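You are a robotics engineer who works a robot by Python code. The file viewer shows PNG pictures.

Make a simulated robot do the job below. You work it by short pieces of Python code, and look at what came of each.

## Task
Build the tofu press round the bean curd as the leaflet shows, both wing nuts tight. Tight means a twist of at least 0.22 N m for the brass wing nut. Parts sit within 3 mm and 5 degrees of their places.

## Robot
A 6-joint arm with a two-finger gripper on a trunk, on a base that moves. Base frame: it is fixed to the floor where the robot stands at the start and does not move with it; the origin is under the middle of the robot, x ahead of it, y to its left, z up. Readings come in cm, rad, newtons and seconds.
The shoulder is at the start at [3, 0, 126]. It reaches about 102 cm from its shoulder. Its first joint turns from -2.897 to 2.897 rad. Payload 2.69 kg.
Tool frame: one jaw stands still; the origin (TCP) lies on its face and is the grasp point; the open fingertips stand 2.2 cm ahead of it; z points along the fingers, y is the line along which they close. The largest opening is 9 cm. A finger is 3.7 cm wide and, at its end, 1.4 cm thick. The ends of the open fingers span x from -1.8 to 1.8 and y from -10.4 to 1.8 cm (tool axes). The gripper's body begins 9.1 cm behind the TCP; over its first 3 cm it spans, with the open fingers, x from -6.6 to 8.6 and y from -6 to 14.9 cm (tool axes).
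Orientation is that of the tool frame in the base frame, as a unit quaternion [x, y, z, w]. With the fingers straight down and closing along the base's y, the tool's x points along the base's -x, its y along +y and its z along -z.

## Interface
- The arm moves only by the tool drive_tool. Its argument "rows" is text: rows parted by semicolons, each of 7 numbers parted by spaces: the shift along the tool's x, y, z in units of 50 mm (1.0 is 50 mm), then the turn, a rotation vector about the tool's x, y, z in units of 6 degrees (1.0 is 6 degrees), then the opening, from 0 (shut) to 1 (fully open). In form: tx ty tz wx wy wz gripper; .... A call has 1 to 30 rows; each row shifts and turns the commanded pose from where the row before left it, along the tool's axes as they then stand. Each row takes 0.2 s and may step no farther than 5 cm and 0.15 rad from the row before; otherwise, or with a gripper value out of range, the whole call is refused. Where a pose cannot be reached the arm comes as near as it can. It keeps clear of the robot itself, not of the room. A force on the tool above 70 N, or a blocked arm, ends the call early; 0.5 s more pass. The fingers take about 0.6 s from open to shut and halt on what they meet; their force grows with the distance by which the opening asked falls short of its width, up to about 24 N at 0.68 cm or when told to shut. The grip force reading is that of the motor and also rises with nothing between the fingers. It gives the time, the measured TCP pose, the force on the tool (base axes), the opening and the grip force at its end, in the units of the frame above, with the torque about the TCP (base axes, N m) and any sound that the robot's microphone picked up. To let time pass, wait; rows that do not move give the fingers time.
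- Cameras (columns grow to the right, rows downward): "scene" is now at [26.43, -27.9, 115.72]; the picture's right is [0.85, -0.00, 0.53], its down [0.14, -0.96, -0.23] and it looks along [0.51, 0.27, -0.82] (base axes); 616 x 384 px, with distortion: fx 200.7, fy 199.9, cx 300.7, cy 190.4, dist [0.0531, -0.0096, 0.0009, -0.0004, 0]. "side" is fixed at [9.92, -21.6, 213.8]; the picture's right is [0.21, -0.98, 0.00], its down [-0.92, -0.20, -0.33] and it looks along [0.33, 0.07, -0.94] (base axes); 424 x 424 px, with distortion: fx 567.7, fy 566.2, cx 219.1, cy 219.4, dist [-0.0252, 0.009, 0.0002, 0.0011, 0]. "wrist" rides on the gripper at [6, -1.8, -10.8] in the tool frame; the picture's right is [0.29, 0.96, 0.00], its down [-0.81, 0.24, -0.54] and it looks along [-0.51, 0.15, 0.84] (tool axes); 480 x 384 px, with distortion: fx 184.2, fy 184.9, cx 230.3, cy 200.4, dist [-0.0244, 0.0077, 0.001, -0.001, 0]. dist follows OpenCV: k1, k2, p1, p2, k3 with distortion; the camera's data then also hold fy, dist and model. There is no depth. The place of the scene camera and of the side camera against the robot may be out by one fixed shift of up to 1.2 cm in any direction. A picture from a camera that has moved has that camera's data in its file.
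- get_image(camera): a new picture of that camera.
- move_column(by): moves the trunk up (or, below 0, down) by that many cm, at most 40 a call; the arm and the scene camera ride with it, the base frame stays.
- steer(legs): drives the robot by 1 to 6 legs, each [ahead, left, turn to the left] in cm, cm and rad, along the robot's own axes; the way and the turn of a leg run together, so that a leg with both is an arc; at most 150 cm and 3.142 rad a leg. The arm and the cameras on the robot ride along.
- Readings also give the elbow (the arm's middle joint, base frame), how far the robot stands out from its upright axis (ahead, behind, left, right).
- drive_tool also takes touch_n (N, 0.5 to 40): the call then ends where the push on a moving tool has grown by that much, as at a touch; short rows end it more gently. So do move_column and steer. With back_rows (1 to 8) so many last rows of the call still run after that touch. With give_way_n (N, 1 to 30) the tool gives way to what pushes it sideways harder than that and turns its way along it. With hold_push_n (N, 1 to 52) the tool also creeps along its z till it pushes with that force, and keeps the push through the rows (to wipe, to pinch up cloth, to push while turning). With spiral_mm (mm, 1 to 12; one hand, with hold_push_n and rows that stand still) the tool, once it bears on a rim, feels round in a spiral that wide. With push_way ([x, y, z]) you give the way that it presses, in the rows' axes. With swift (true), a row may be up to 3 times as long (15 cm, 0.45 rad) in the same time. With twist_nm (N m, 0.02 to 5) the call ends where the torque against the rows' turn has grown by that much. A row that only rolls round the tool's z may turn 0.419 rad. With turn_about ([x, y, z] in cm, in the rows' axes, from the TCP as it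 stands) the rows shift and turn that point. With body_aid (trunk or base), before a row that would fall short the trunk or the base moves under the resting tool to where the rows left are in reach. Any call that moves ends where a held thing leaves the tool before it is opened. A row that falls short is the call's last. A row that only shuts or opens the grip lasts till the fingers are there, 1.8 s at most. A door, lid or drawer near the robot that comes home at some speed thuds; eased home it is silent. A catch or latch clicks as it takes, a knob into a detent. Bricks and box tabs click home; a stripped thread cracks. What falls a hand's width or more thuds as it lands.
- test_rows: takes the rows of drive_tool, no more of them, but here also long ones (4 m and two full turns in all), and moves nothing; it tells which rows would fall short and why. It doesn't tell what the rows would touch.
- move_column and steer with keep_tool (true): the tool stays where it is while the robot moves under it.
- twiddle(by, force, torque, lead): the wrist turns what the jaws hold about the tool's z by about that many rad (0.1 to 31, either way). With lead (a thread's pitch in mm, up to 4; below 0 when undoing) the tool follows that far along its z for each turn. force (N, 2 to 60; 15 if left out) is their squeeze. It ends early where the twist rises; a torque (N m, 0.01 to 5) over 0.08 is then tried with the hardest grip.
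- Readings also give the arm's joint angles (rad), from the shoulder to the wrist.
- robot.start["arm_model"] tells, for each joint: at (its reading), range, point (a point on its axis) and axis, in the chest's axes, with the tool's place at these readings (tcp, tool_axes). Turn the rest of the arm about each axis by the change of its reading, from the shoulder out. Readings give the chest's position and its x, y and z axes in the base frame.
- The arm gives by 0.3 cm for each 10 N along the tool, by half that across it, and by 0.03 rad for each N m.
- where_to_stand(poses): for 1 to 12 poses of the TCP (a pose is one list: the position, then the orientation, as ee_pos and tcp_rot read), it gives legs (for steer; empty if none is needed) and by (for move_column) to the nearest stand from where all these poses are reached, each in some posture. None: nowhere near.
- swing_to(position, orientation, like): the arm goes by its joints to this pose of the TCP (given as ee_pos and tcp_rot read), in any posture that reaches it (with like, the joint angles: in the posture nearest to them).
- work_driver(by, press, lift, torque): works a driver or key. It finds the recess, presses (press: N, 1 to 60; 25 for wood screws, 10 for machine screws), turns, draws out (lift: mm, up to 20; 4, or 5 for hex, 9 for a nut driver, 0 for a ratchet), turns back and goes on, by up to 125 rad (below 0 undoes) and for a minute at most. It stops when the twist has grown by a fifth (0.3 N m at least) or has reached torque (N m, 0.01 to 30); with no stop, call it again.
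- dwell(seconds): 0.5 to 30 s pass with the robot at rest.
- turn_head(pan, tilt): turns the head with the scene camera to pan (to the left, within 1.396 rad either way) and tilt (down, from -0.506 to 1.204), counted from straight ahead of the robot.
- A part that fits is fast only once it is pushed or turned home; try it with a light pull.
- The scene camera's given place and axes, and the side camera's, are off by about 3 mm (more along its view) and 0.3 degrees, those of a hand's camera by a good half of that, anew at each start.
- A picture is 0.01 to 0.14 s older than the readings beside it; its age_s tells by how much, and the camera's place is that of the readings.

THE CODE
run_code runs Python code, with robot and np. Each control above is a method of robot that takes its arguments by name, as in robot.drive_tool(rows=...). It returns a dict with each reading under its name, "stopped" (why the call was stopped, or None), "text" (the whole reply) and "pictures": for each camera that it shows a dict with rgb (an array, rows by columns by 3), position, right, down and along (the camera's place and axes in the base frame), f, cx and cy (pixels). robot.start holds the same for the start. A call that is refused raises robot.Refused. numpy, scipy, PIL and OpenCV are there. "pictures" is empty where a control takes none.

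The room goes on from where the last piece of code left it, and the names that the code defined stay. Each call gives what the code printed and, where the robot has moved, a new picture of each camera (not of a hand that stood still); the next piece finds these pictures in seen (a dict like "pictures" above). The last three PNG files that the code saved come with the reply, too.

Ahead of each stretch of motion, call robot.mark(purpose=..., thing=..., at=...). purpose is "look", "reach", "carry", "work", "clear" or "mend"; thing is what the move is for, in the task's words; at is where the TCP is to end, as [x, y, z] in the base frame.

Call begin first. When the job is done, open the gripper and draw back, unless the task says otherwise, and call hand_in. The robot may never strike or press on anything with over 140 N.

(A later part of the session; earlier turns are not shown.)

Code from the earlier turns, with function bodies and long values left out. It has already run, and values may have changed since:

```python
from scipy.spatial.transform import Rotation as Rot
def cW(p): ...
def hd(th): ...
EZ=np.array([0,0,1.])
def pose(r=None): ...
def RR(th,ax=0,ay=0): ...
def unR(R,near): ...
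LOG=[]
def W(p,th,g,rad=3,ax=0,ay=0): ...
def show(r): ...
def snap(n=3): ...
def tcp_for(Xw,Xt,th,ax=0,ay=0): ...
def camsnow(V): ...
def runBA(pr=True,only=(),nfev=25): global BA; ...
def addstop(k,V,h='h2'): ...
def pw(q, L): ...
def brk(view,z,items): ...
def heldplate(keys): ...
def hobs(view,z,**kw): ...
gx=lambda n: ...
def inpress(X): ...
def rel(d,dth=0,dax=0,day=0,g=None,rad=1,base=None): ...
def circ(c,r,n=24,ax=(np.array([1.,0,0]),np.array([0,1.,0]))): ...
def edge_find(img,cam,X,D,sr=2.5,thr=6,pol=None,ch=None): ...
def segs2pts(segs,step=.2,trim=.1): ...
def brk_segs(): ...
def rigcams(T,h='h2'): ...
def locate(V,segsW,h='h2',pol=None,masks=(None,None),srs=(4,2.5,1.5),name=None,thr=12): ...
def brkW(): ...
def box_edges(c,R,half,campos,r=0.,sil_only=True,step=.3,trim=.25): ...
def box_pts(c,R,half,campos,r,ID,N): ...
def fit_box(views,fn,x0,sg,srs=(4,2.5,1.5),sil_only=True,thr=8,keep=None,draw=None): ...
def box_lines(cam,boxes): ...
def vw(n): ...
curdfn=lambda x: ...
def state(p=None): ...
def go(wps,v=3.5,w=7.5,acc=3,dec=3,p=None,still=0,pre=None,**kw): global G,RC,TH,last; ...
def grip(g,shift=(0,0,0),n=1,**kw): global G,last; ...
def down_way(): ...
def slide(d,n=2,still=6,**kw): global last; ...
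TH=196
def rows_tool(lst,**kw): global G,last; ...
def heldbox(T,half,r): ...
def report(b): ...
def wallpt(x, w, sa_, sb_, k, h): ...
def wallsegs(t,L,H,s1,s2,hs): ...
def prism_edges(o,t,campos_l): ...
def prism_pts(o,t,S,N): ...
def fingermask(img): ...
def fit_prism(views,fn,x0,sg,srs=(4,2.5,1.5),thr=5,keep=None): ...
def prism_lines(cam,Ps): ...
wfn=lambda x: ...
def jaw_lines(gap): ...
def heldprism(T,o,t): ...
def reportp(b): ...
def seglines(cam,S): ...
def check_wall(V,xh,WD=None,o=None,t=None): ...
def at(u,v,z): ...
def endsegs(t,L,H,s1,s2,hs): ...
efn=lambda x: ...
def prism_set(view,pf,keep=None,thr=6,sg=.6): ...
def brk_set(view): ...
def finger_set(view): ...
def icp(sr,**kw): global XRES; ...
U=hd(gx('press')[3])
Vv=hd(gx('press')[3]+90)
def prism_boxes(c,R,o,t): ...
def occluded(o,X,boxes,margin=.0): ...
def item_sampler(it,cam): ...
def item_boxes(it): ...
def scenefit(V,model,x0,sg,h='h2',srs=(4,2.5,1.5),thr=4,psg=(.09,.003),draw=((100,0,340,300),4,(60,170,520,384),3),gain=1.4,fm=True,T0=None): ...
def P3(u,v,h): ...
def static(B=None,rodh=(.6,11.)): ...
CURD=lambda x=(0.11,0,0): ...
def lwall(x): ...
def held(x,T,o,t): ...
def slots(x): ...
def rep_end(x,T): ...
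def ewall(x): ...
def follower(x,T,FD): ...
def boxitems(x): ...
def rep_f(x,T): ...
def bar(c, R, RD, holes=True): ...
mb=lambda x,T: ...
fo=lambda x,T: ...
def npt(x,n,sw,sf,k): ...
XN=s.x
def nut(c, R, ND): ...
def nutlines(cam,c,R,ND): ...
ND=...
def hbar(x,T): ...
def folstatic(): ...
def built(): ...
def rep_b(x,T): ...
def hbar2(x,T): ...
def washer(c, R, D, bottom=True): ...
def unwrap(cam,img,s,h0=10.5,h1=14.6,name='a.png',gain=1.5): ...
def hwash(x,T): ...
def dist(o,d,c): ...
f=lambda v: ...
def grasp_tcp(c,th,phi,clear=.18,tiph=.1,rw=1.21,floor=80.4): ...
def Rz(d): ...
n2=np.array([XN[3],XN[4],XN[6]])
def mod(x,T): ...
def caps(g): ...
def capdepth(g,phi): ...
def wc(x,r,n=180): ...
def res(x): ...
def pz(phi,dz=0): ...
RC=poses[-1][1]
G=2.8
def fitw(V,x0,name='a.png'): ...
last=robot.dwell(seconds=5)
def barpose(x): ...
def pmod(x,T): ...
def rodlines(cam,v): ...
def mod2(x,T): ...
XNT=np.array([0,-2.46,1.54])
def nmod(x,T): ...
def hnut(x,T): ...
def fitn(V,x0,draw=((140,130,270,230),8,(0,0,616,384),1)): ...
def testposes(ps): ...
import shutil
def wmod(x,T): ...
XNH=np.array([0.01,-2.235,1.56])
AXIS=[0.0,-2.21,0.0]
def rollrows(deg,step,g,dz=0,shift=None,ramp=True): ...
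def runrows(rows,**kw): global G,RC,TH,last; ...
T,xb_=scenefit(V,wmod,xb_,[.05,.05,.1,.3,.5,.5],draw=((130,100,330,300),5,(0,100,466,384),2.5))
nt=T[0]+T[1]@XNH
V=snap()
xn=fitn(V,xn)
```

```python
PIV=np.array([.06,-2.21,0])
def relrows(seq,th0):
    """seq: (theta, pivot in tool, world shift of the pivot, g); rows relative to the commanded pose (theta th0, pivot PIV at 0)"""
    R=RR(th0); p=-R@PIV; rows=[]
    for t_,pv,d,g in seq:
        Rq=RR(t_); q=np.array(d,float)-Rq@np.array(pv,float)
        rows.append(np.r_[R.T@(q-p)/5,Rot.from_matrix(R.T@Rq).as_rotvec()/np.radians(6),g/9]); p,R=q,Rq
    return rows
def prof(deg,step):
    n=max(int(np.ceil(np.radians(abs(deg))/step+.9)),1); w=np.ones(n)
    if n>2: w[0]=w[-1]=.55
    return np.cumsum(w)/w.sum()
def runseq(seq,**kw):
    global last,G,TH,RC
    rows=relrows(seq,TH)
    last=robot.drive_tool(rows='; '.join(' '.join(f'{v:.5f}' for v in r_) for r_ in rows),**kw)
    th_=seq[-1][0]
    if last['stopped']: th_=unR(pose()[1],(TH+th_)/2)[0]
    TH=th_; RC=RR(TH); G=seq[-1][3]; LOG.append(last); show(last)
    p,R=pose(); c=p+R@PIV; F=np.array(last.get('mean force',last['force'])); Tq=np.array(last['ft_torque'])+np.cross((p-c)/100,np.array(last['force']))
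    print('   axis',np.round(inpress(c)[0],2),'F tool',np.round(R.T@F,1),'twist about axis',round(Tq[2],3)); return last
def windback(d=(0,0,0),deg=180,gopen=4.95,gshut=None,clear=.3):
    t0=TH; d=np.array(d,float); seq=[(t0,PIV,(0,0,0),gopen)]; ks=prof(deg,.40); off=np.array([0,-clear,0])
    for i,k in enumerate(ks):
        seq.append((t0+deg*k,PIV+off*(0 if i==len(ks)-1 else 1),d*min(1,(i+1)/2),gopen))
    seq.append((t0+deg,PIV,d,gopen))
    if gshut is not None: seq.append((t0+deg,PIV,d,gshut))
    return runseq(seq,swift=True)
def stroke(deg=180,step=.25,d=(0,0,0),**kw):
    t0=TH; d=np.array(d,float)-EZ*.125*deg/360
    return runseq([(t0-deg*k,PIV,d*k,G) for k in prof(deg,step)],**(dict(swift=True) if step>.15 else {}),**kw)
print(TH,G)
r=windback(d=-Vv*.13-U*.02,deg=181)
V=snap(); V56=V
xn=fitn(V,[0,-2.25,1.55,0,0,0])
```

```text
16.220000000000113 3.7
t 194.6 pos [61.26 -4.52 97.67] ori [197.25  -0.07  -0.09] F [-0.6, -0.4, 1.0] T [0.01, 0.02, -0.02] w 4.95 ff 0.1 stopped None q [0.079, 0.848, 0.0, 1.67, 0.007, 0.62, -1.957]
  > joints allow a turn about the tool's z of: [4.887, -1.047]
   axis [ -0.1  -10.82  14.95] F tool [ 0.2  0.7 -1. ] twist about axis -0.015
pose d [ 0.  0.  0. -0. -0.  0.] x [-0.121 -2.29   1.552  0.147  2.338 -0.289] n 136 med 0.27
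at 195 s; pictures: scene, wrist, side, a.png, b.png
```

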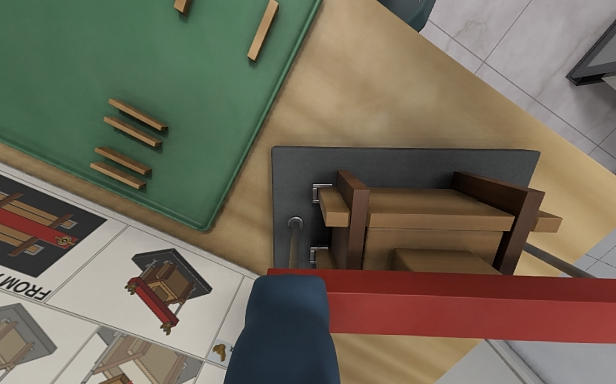

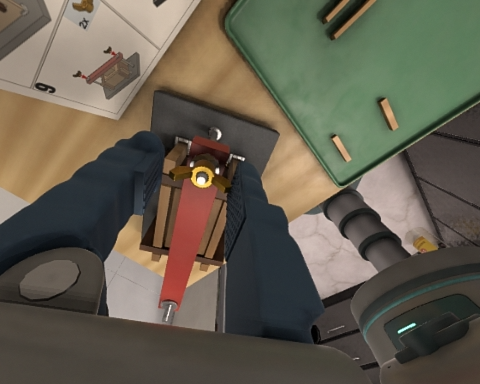

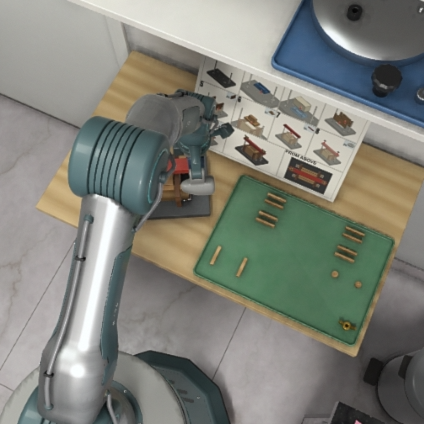

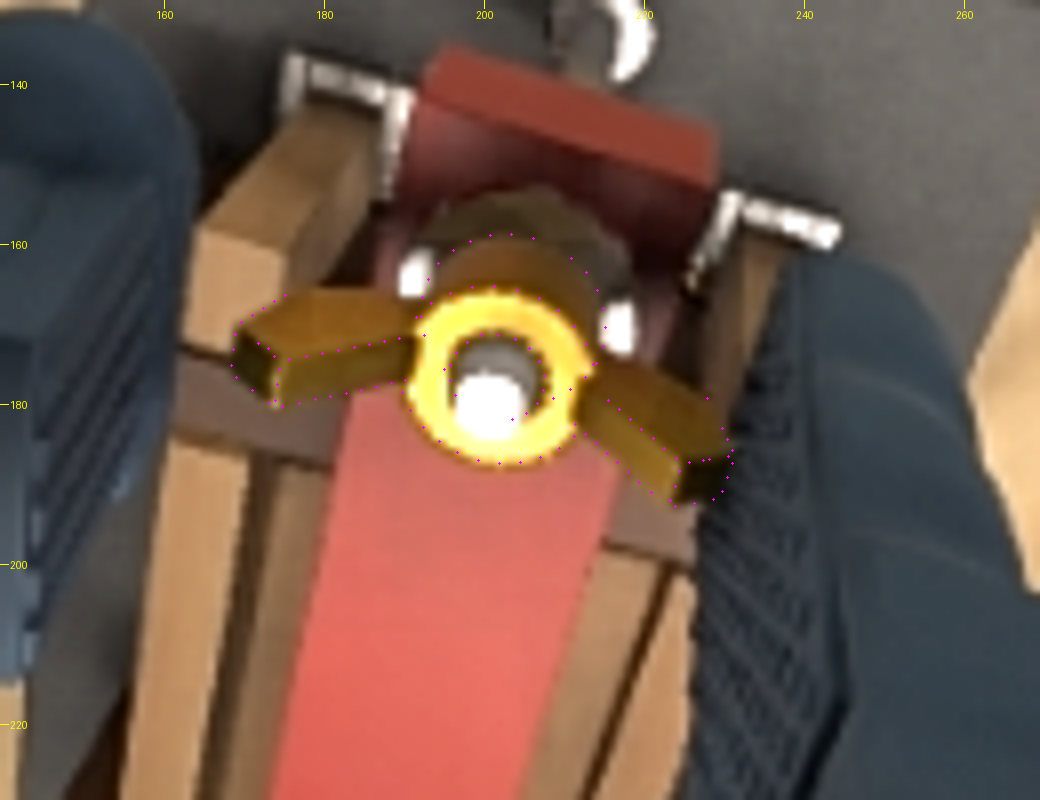

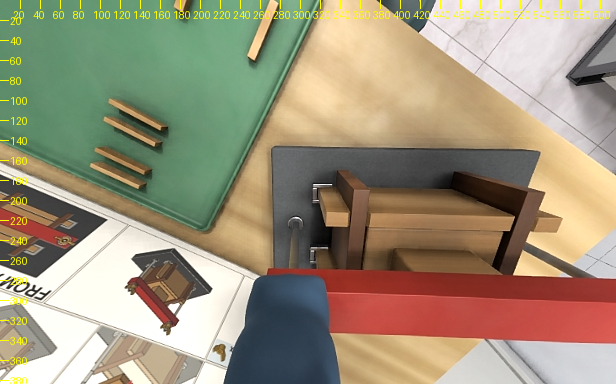

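```python
r=runseq([(TH,PIV,RC@np.array([-.05,-.03,0]),3.7),(TH,PIV,RC@np.array([-.05,-.03,0]),3.7)])
r=stroke(180,.25,twist_nm=.15)
V=snap(); V57=V
xn=fitn(V,[-.04,-2.24,1.5,0,0,0]); shutil.copy('a.png','c.png')
T,xb_=scenefit(V,wmod,xb_,[.05,.05,.1,.3,.5,.5],draw=None)
nt=T[0]+T[1]@xn[:3]; print('hub top (u,v,h)',inpress(nt),'ori',unR(T[1],TH))
```

```text
t 195.8 pos [61.37 -4.51 97.65] ori [197.25  -0.07  -0.09] F [0.4, -1.2, 1.1] T [0.01, -0.01, -0.05] w 4.14 ff 14.0 stopped None q [0.079, 0.848, 0.0, 1.67, 0.005, 0.623, -1.955]
  > joints allow a turn about the tool's z of: [4.887, -1.047]
   axis [  0.01 -10.84  14.93] F tool [ 1.3 -0.  -1.1] twist about axis -0.022
t 199.0 pos [65.47 -3.13 97.6 ] ori [16.99  0.07  0.09] F [-3.8, 0.3, -0.2] T [0.06, -0.02, 0.04] w 4.14 ff 14.4 stopped None q [0.052, 0.92, 0.0, 1.508, 0.002, 0.71, 1.22]
  > joints allow a turn about the tool's z of: [1.745, -4.189]
   axis [ -0.09 -10.61  14.89] F tool [ 1.4 -3.5  0.2] twist about axis 0.069
pose d [ 0.  0.  0.  0. -0. -0.] x [-0.098 -2.243  1.545 -0.275 -0.636 -0.468] n 120 med 0.18
pose d [ 0.132 -0.082  0.007  0.001 -0.001 -0.001] x [-0.063 -0.014 11.582  0.065 -0.04  -0.207] n 1263 med 0.17
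hub top (u,v,h) [[ -0.01675567 -10.87469256  13.34609962]] ori [16.95734976  0.00504202  0.12939652]
at 199 s; pictures: scene, wrist, side, a.png, b.png, c.png
```

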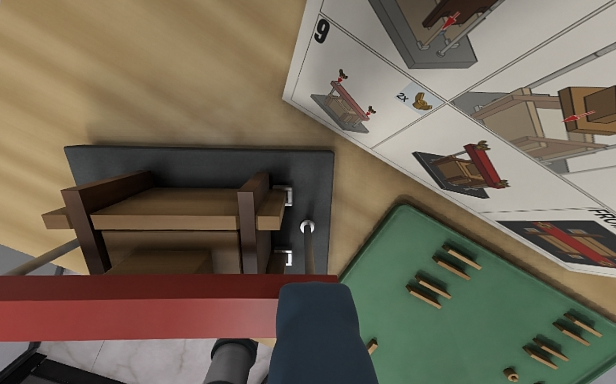

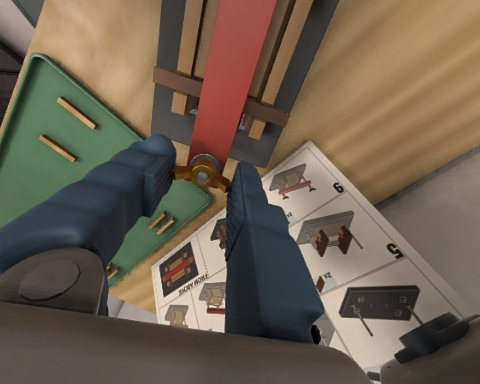

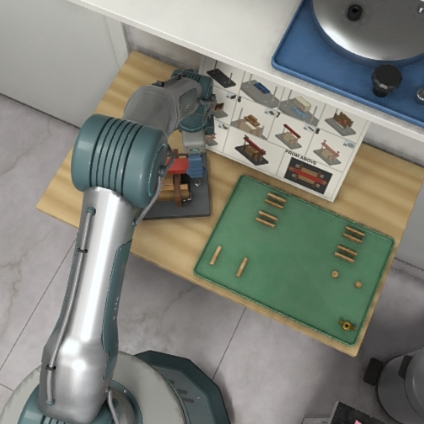

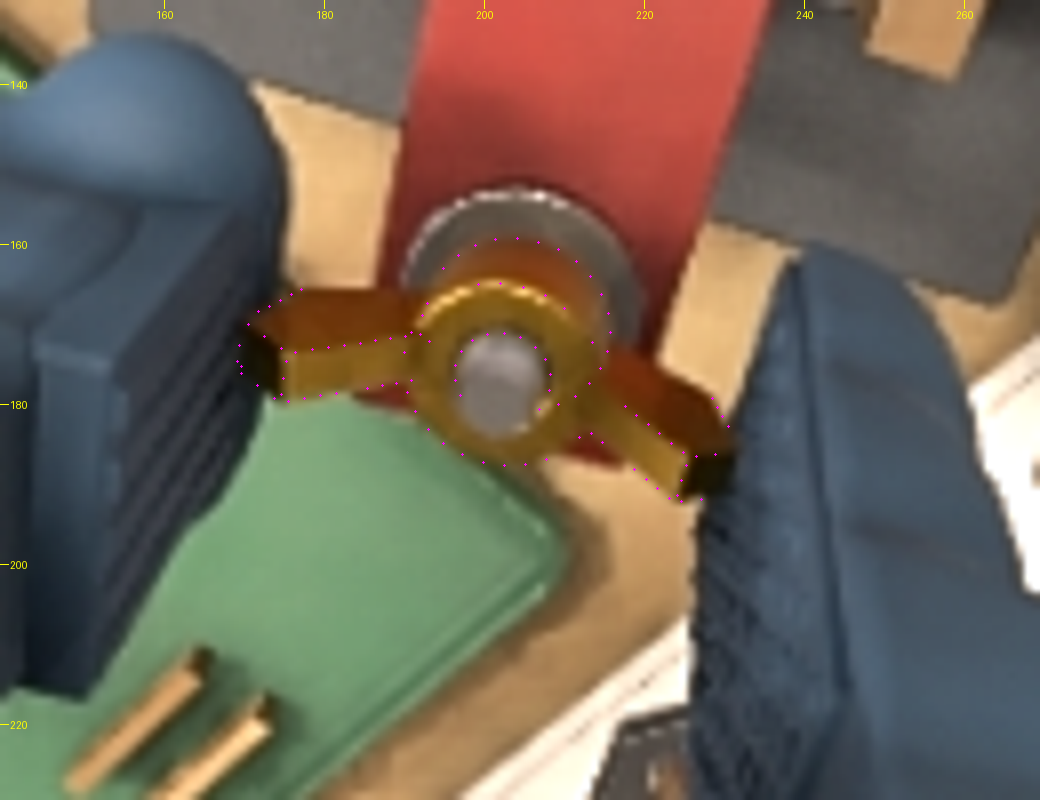

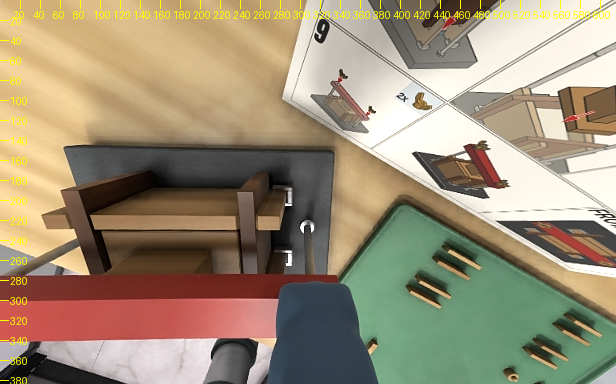

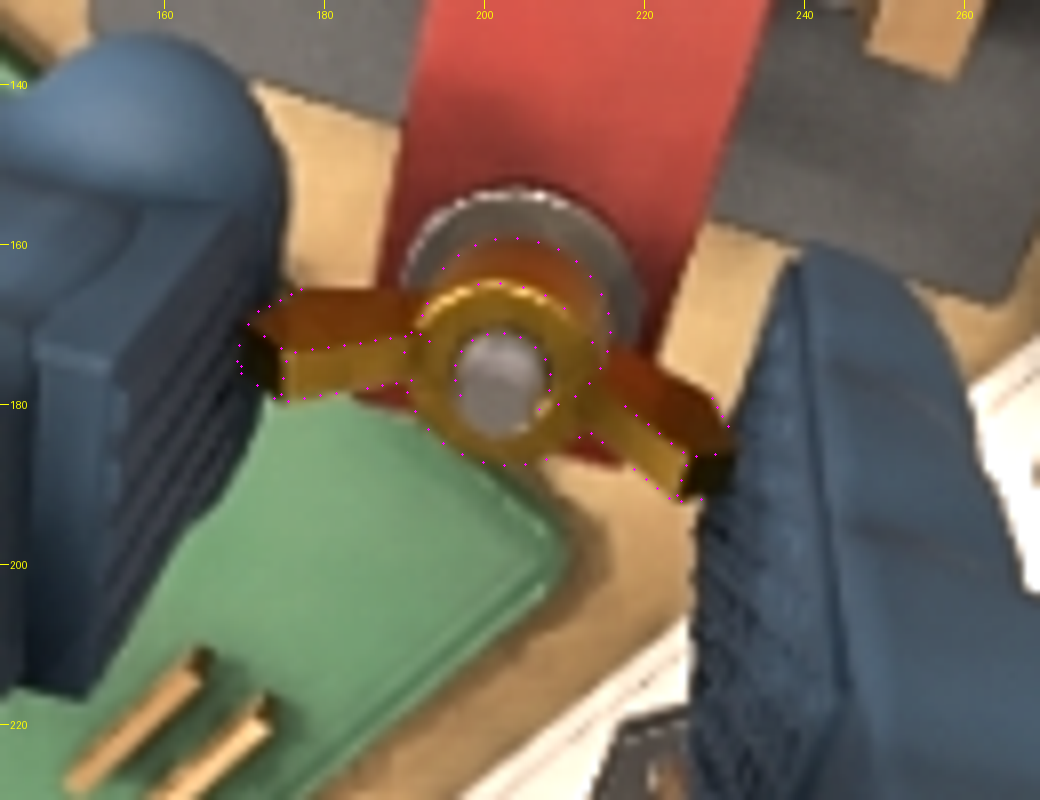

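```python
PIV=np.array([.06,-2.185,0])
d=-U*.05
for i in range(3):
    r=windback(d=d,deg=180,gshut=3.7); d=np.zeros(3)
    if r['stopped'] or abs(r['grip_width']-4.16)>.12 or np.linalg.norm(r['force'])>7: print('check'); break
    r=stroke(180,.27,twist_nm=.15)
    if r['stopped'] or np.linalg.norm(r['force'])>7: print('stop'); break
V=snap(); V58=V
xn=fitn(V,[-.08,-2.24,1.5,0,0,0]); shutil.copy('a.png','c.png')
T,xb_=scenefit(V,wmod,xb_,[.05,.05,.1,.3,.5,.5],draw=None)
nt=T[0]+T[1]@xn[:3]; print('hub top (u,v,h)',inpress(nt),'ori',unR(T[1],TH))
```

```text
t 203.3 pos [61.42 -4.4  97.68] ori [197.31   0.     0.  ] F [1.6, -0.4, 0.5] T [-0.04, 0.11, 0.02] w 4.14 ff 14.2 stopped None q [0.075, 0.848, 0.0, 1.672, -0.003, 0.616, -1.944]
  > mean force: [-0.34, 0.0, 0.33]
  > joints allow a turn about the tool's z of: [4.887, -1.047]
   axis [  0.06 -10.74  14.96] F tool [-0.1  0.3 -0.3] twist about axis 0.038
t 206.3 pos [65.5  -3.31 97.52] ori [17.09  0.23  0.12] F [-2.3, 1.0, -0.6] T [0.01, 0.02, -0.01] w 4.14 ff 14.4 stopped None q [0.052, 0.923, 0.0, 1.504, 0.002, 0.714, 1.218]
  > joints allow a turn about the tool's z of: [1.745, -4.189]
   axis [ -0.09 -10.79  14.81] F tool [ 1.6 -1.9  0.6] twist about axis 0.025
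t 210.8 pos [61.25 -4.39 97.6 ] ori [197.09  -0.25   0.04] F [-0.7, 1.6, 0.9] T [0.05, -0.05, 0.03] w 4.14 ff 14.4 stopped None q [0.075, 0.85, 0.0, 1.669, -0.003, 0.621, -1.939]
  > mean force: [-1.07, -0.18, 0.7]
  > joints allow a turn about the tool's z of: [4.887, -1.047]
   axis [ -0.1  -10.69  14.87] F tool [-0.1  1.1 -0.7] twist about axis -0.008
t 213.9 pos [65.38 -3.29 97.49] ori [16.67  0.21  0.28] F [-0.4, 0.4, 0.8] T [-0.01, -0.02, 0.01] w 4.14 ff 14.5 stopped None q [0.054, 0.923, 0.0, 1.506, 0.003, 0.71, 1.222]
  > joints allow a turn about the tool's z of: [1.745, -4.189]
   axis [ -0.2  -10.72  14.78] F tool [ 0.5 -0.3 -0.8] twist about axis 0.021
t 217.4 pos [61.46 -4.46 97.36] ori [197.15  -0.14  -0.18] F [-1.0, 1.1, 0.5] T [0.0, 0.02, 0.08] w 4.14 ff 14.3 stopped None q [0.077, 0.853, 0.0, 1.669, 0.0, 0.62, -1.946]
  > mean force: [-0.03, 0.84, 0.61]
  > joints allow a turn about the tool's z of: [4.887, -1.047]
   axis [  0.09 -10.82  14.64] F tool [-0.8 -0.2 -0.6] twist about axis 0.051
t 220.5 pos [65.48 -3.29 97.37] ori [16.51  0.14  0.18] F [-4.7, 0.8, 2.3] T [0.02, -0.06, -0.03] w 4.14 ff 13.7 stopped None q [0.054, 0.927, 0.0, 1.503, 0.005, 0.712, 1.225]
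  > joints allow a turn about the tool's z of: [1.745, -4.189]
   axis [ -0.1  -10.74  14.66] F tool [ 2.1 -4.3 -2.3] twist about axis 0.013
pose d [ 0.  0.  0.  0.  0. -0.] x [-0.056 -2.239  1.431  0.073 -0.842 -2.654] n 111 med 0.18
pose d [ 0.131  0.036 -0.049  0.    -0.001  0.001] x [-0.066 -0.013 11.581  0.082 -0.06  -0.155] n 1287 med 0.16
hub top (u,v,h) [[ -0.01892692 -10.85962777  13.17730355]] ori [16.57137927  0.09232225  0.1983396 ]
at 220 s; pictures: scene, wrist, side, a.png, b.png, c.png
```

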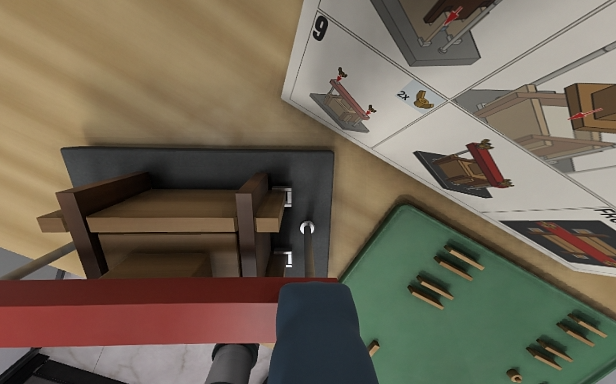

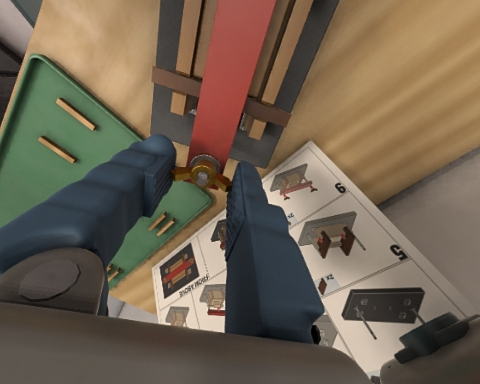

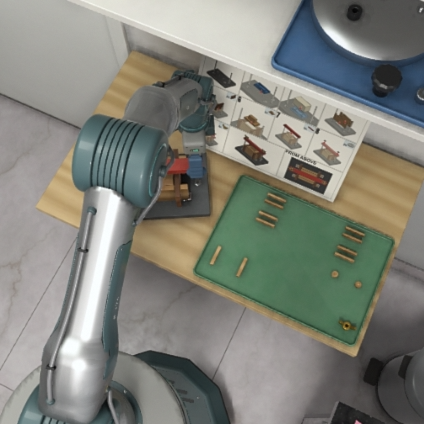

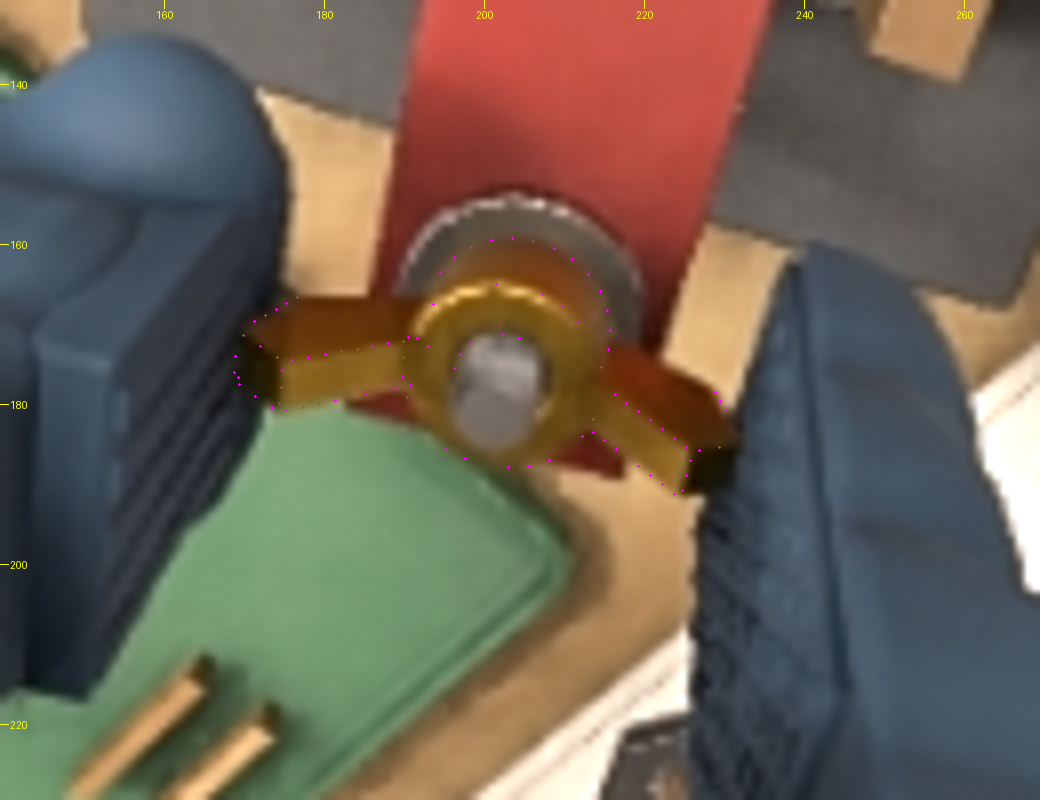

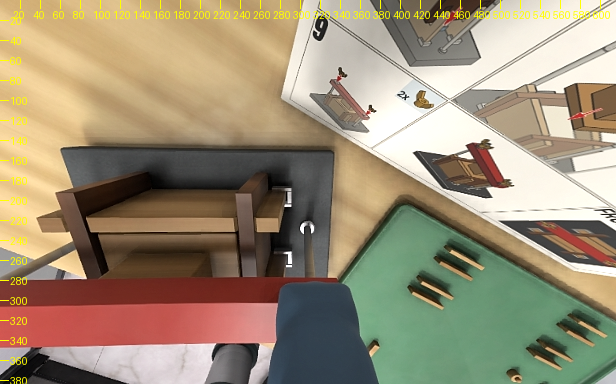

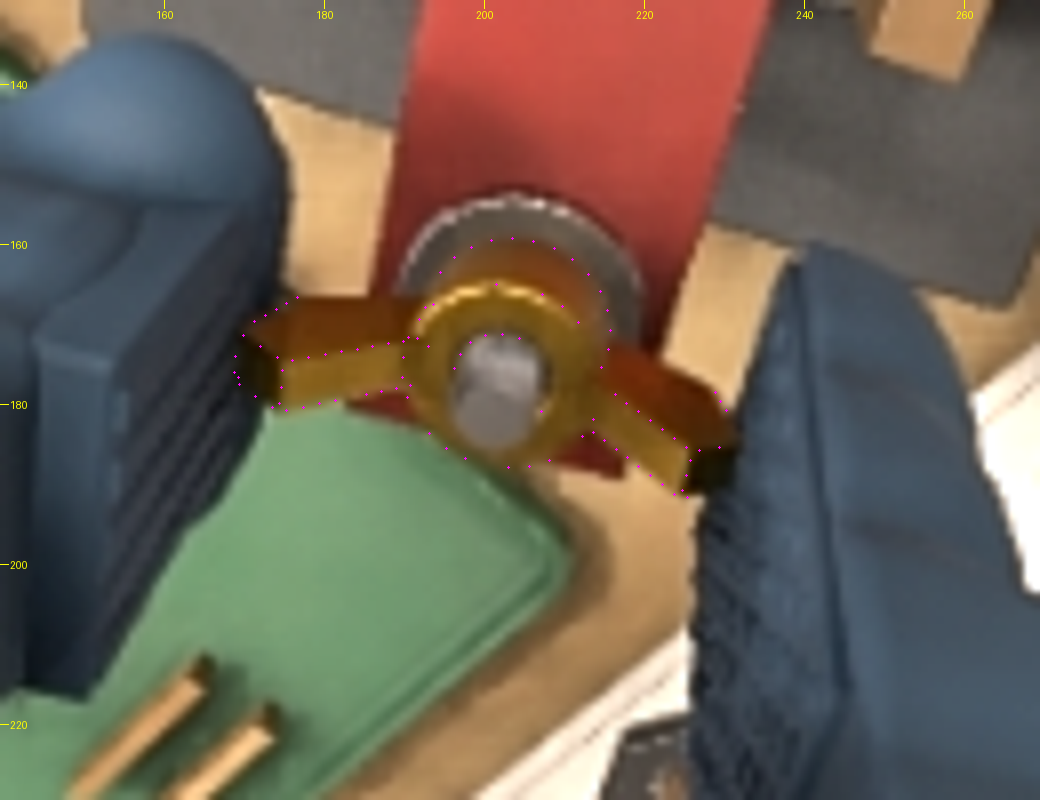

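```python
def look(v=None):
    global V,xn,T,xb_
    V=snap(); xn=fitn(V,[-.06,-2.24,1.5,0,0,xn[5]]); shutil.copy('a.png','c.png')
    T,xb_=scenefit(V,wmod,xb_,[.05,.05,.1,.3,.5,.5],draw=None)
    nt=T[0]+T[1]@xn[:3]; print('hub top (u,v,h)',inpress(nt),'ori',unR(T[1],TH))
d=EZ*.08-U*.02
for i in range(2):
    r=windback(d=d,deg=180-xn[5],gshut=3.7); d=np.zeros(3)
    if r['stopped'] or abs(r['grip_width']-4.16)>.12 or np.linalg.norm(r['force'])>7: print('check'); break
    r=stroke(TH-16.22,.2,twist_nm=.12)
    look()
    if r['stopped'] or np.linalg.norm(r['force'])>7 or abs(xn[5])>5: print('stop'); break
```

```text
t 224.8 pos [61.34 -4.49 97.37] ori [199.63   0.03  -0.16] F [2.6, 2.5, 0.7] T [0.03, -0.02, -0.01] w 4.14 ff 14.1 stopped None q [0.08, 0.853, 0.0, 1.669, 0.005, 0.62, -1.997]
  > mean force: [1.63, 0.87, 0.41]
  > joints allow a turn about the tool's z of: [4.887, -0.873]
   axis [ -0.04 -10.72  14.65] F tool [-0.3 -1.8 -0.4] twist about axis -0.044
t 228.8 pos [65.55 -3.32 97.34] ori [15.85 -0.25  0.05] F [-1.9, 4.7, -0.1] T [0.02, -0.05, -0.04] w 4.14 ff 14.8 stopped None q [0.054, 0.923, 0.0, 1.511, 0.007, 0.7, 1.237]
  > joints allow a turn about the tool's z of: [1.745, -4.189]
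   axis [ -0.04 -10.77  14.61] F tool [ 5.  -0.5  0.1] twist about axis 0.07
pose d [0. 0. 0. 0. 0. 0.] x [-0.067 -2.243  1.485 -0.181 -0.296  0.239] n 114 med 0.2
pose d [ 0.061  0.045 -0.028  0.001  0.001 -0.001] x [-0.067 -0.009 11.577  0.109 -0.11  -0.262] n 1281 med 0.18
hub top (u,v,h) [[ -0.02173135 -10.86083651  13.10190834]] ori [15.78629043 -0.20270744  0.14056114]
t 233.2 pos [61.33 -4.44 97.46] ori [195.53  -0.12  -0.34] F [2.9, 1.5, -0.1] T [-0.03, 0.01, 0.04] w 4.14 ff 14.6 stopped None q [0.079, 0.853, 0.0, 1.67, 0.009, 0.616, -1.929]
  > mean force: [1.62, 0.51, 0.19]
  > joints allow a turn about the tool's z of: [4.887, -1.047]
   axis [ -0.04 -10.82  14.74] F tool [-0.1 -1.7 -0.2] twist about axis 0.023
t 236.9 pos [65.48 -3.35 97.28] ori [15.44 -0.04  0.32] F [-2.5, 1.7, 0.5] T [0.01, -0.05, -0.06] w 4.14 ff 13.9 stopped None q [0.054, 0.925, 0.0, 1.508, 0.009, 0.705, 1.239]
  > joints allow a turn about the tool's z of: [1.745, -4.189]
   axis [ -0.11 -10.76  14.56] F tool [ 2.3 -2.  -0.5] twist about axis -0.011
pose d [ 0.  0.  0. -0. -0.  0.] x [-0.104 -2.246  1.558  0.18   0.121  0.873] n 116 med 0.2
pose d [ 0.129  0.081 -0.017  0.     0.     0.001] x [-0.068 -0.    11.58   0.096 -0.08  -0.172] n 1306 med 0.16
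hub top (u,v,h) [[ -0.0304963  -10.87620282  12.98750717]] ori [15.51634702 -0.01986005  0.3278895 ]
at 237 s; pictures: scene, wrist, side, a.png, b.png, c.png
```

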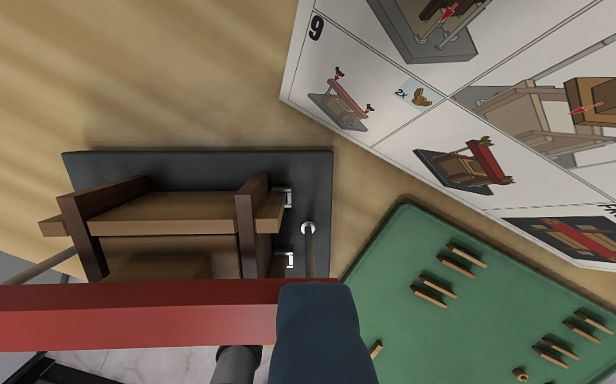

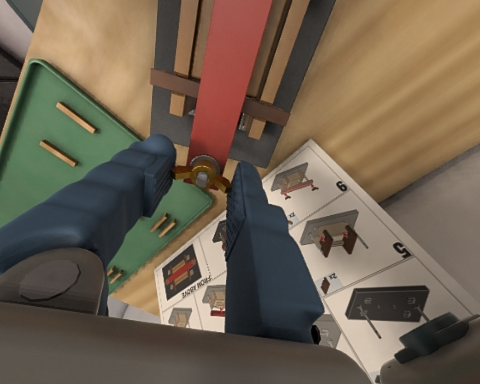

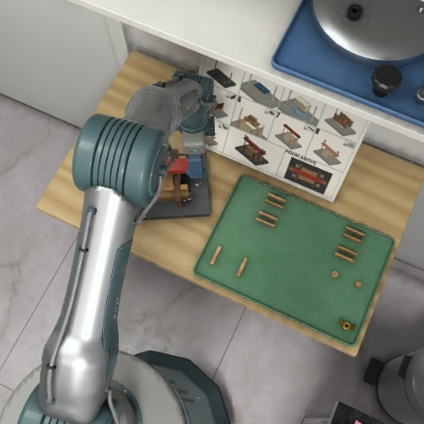

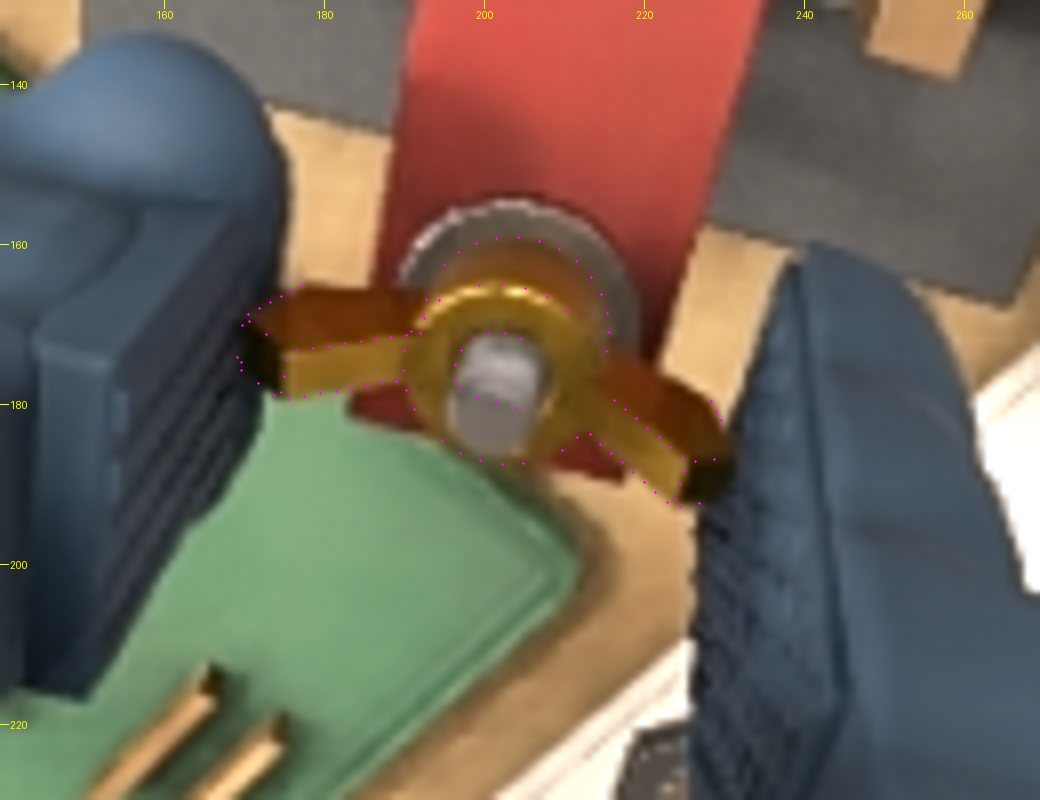

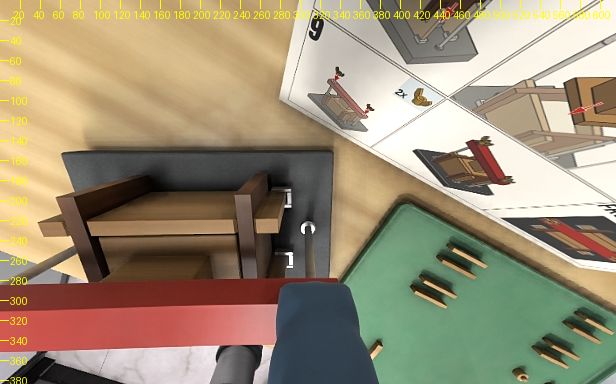

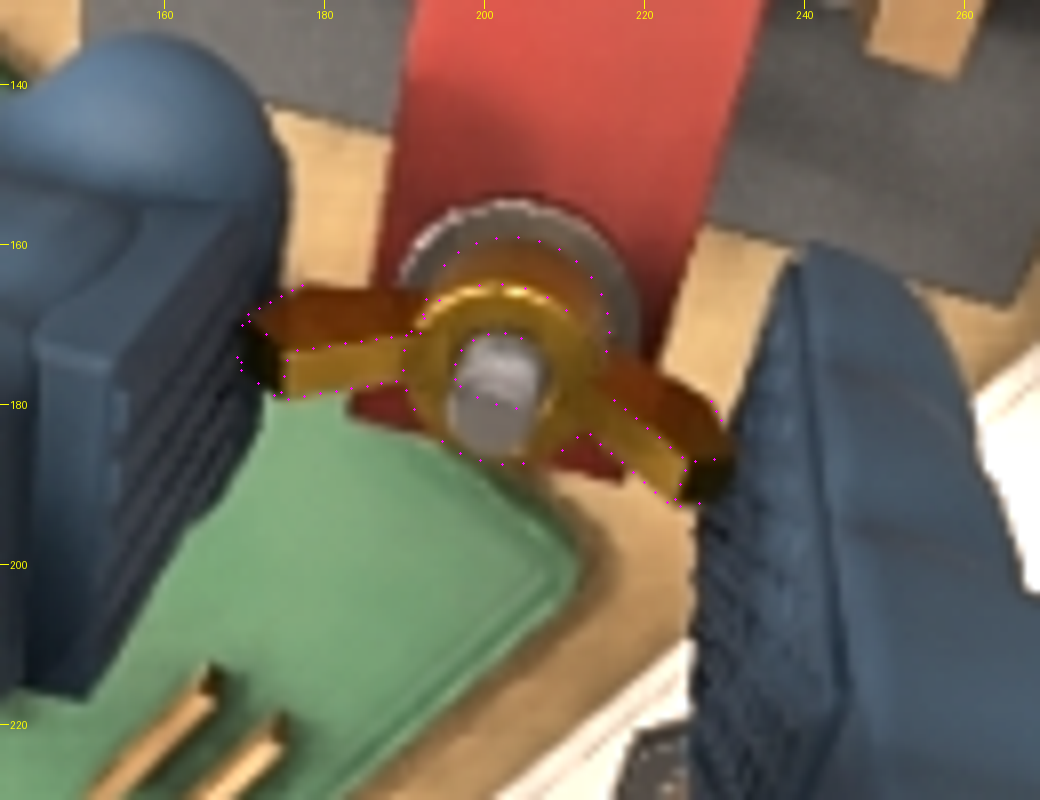

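```python
d=-Vv*-.03
for i in range(2):
    r=windback(d=d,deg=180-xn[5],gshut=3.7); d=np.zeros(3)
    if r['stopped'] or abs(r['grip_width']-4.16)>.12 or np.linalg.norm(r['force'])>7: print('check'); break
    r=stroke(TH-16.22,.2,twist_nm=.12)
    look()
    if r['stopped'] or np.linalg.norm(r['force'])>7 or abs(xn[5])>5 or abs(xb_[4]+.07)>.2: print('stop'); break
```

```text
t 240.5 pos [61.28 -4.42 97.51] ori [194.79   0.11  -0.23] F [2.9, -1.7, -0.6] T [-0.02, -0.02, 0.01] w 4.2 ff 14.4 stopped None q [0.077, 0.85, 0.0, 1.674, 0.007, 0.613, -1.915]
  > mean force: [1.45, -0.13, 0.13]
  > joints allow a turn about the tool's z of: [4.887, -1.047]
   axis [ -0.08 -10.82  14.8 ] F tool [ 0.5 -1.4 -0.1] twist about axis 0.061
t 244.7 pos [65.43 -3.28 97.35] ori [15.69 -0.18  0.14] F [-1.2, 0.6, 0.0] T [-0.03, -0.03, 0.01] w 4.2 ff 14.0 stopped None q [0.056, 0.922, 0.0, 1.511, 0.009, 0.702, 1.234]
  > joints allow a turn about the tool's z of: [1.745, -4.189]
   axis [ -0.14 -10.69  14.63] F tool [ 0.9 -1.  -0. ] twist about axis 0.029
pose d [ 0.  0.  0. -0. -0.  0.] x [-0.026 -2.243  1.66  -0.123  0.266 -0.339] n 118 med 0.19
pose d [ 0.185 -0.038 -0.025  0.002 -0.     0.001] x [-0.07  -0.002 11.589  0.218  0.082 -0.167] n 1273 med 0.17
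hub top (u,v,h) [[ -0.02785533 -10.8583376   12.94063656]] ori [15.75987004 -0.22974457  0.22873886]
t 247.8 pos [61.26 -4.45 97.52] ori [196.26  -0.14  -0.18] F [3.2, 0.0, 0.9] T [0.04, -0.02, -0.06] w 4.2 ff 16.4 stopped None q [0.077, 0.852, 0.0, 1.67, 0.005, 0.618, -1.936]
  > mean force: [0.73, 0.3, 0.11]
  > joints allow a turn about the tool's z of: [4.887, -1.047]
   axis [ -0.1  -10.79  14.8 ] F tool [-0.1 -0.8 -0.1] twist about axis -0.042
t 253.6 pos [65.4  -3.21 97.3 ] ori [15.69 -0.32 -0.04] F [3.0, 0.5, 0.5] T [0.02, -0.05, 0.05] w 4.2 ff 14.3 stopped None q [0.052, 0.92, 0.0, 1.518, 0.002, 0.695, 1.244]
  > joints allow a turn about the tool's z of: [1.745, -4.189]
   axis [ -0.15 -10.61  14.57] F tool [-0.3  3.  -0.5] twist about axis 0.045
pose d [ 0.  0.  0. -0. -0.  0.] x [-0.075 -2.239  1.657 -0.132  0.207 -0.226] n 113 med 0.19
pose d [ 0.184 -0.053 -0.011 -0.    -0.    -0.   ] x [-0.073 -0.004 11.602  0.39   0.513 -0.177] n 1273 med 0.16
hub top (u,v,h) [[ -0.0364115  -10.85078897  12.90214266]] ori [15.66907505 -0.34454622 -0.05584137]
stop
at 254 s; pictures: scene, wrist, side, a.png, b.png, c.png
```

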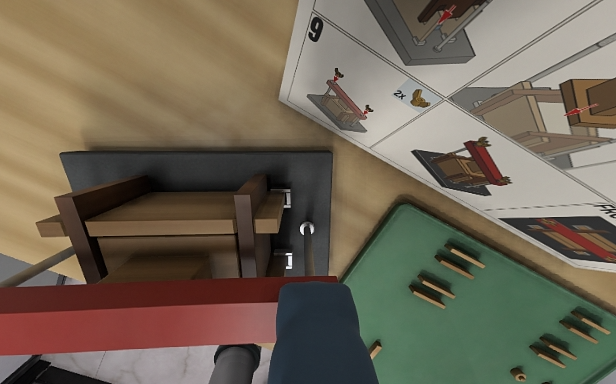

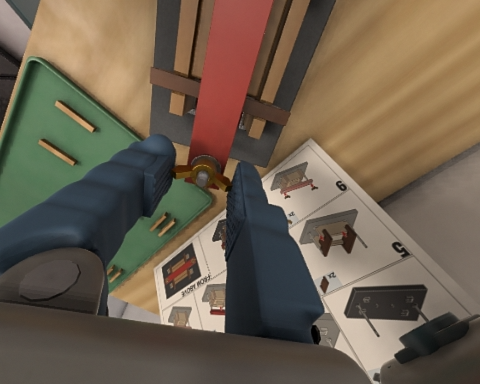

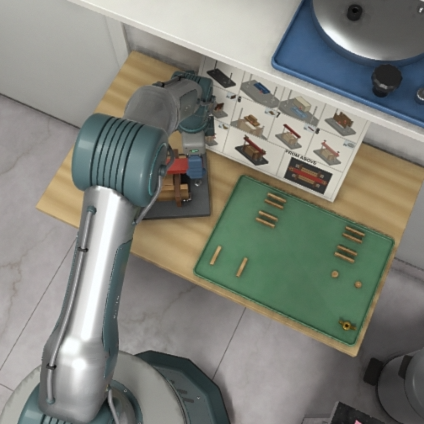

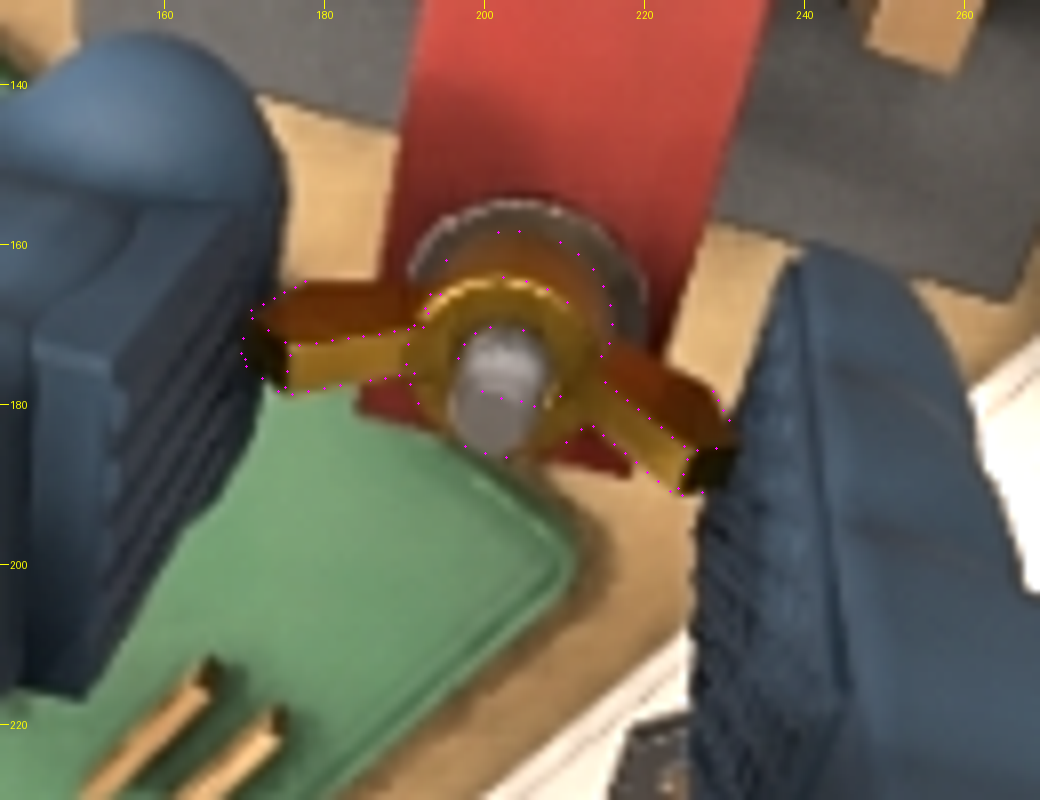

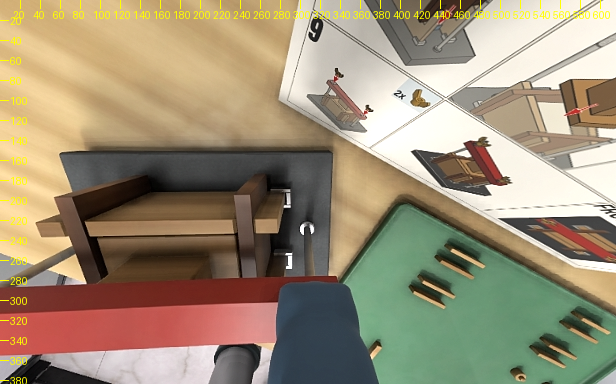

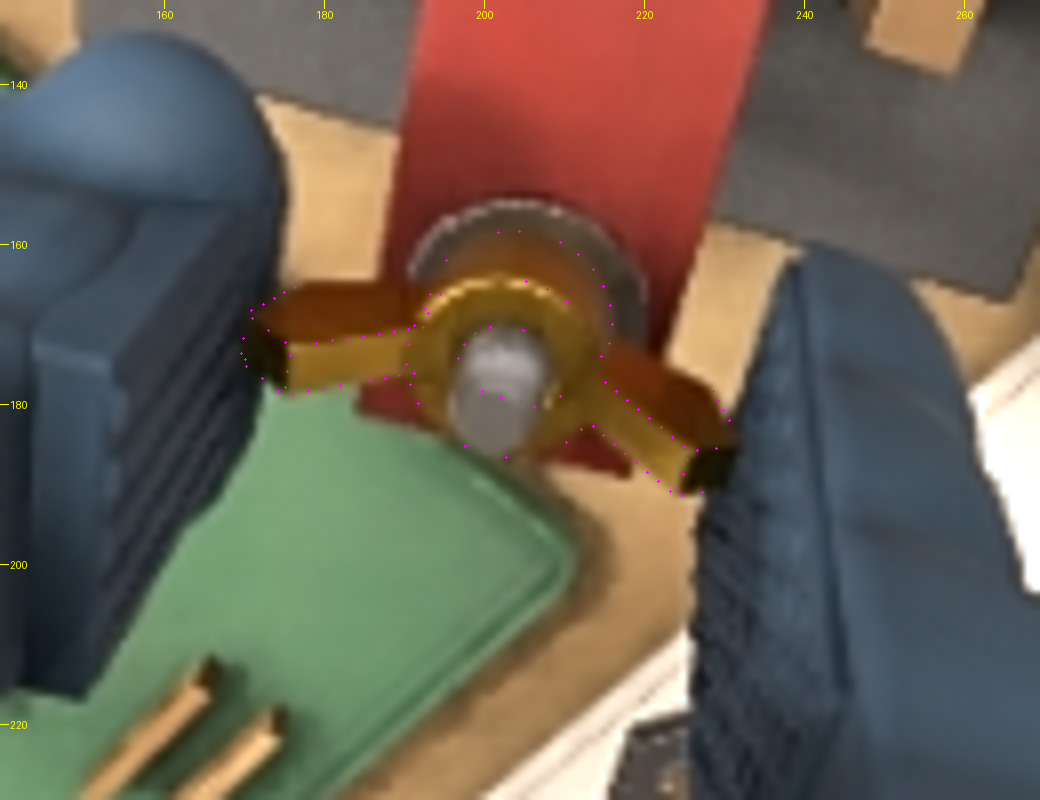

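```python
NUT1_TH=15.9
robot.mark(purpose="clear",thing="first wing nut",at=[float(v) for v in pose()[0]+EZ*4])
r=grip(5.1,n=1)
thn=XN[5]
pg=tcp_for(n2,XNT,thn); ph_=pg+EZ*2.4; print(pg)
robot.mark(purpose="reach",thing="second wing nut",at=[float(v) for v in pg])
p0=pose()[0]; y_=hd(TH)*.3
r=go([W(p0+y_+EZ*.6,TH,5.1,rad=.25),W(p0+y_+EZ*4.4,TH,5.1,rad=1.6),W(np.r_[(p0+(ph_-p0)*.25)[:2],p0[2]+3.2],TH+15,5.1,rad=6),W(ph_+EZ*4,thn,5.1,rad=3),W(ph_,thn,5.1)],v=4.2,acc=1.5,dec=1.5)
V=snap(); V60=V
def nmod2(x,T): return nut(n2+np.r_[x[:2],0],Rz(XN[5]+x[2]),ND)
T,x=scenefit(V,nmod2,[0,0,0],[.02,.02,1],srs=(5,3,2,1.2),draw=((140,110,270,230),8,(0,0,616,384),1))
xn=T[1].T@(n2+np.r_[x[:2],0]-T[0]); print('nut in tool',xn,unR(T[1],TH))
```

```text
t 254.3 pos [65.45 -3.33 97.46] ori [15.37  0.09 -0.07] F [3.6, 0.7, -1.8] T [0.02, -0.04, -0.01] w 5.06 ff 0.1 stopped None q [0.051, 0.922, 0.0, 1.511, -0.003, 0.707, 1.253]
  > mean force: [3.16, 0.46, -1.78]
  > joints allow a turn about the tool's z of: [1.745, -4.189]
[ 36.67698159 -43.56217374  83.01451251]
15 rows; aim [ 36.68 -43.56  85.41  77.21   0.     0.     5.1 ]
t 257.9 pos [ 36.24 -43.3   85.38] ori [76.56 -0.11  0.01] F [-0.5, -0.6, -0.1] T [0.0, 0.0, -0.01] w 5.06 ff 0.1 stopped None q [0.916, 1.047, 0.0, 1.724, 0.009, 0.367, -0.693]
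  > joints allow a turn about the tool's z of: [3.665, -2.269]
pose d [ 0.043  0.034  0.024  0.    -0.     0.   ] x [-0.002 -0.002  0.061] n 142 med 0.19
nut in tool [-0.47799086 -2.66721273  3.92368031] [76.56552291 -0.12674826 -0.00088627]
at 258 s; pictures: scene, wrist, side, a.png, b.png
```

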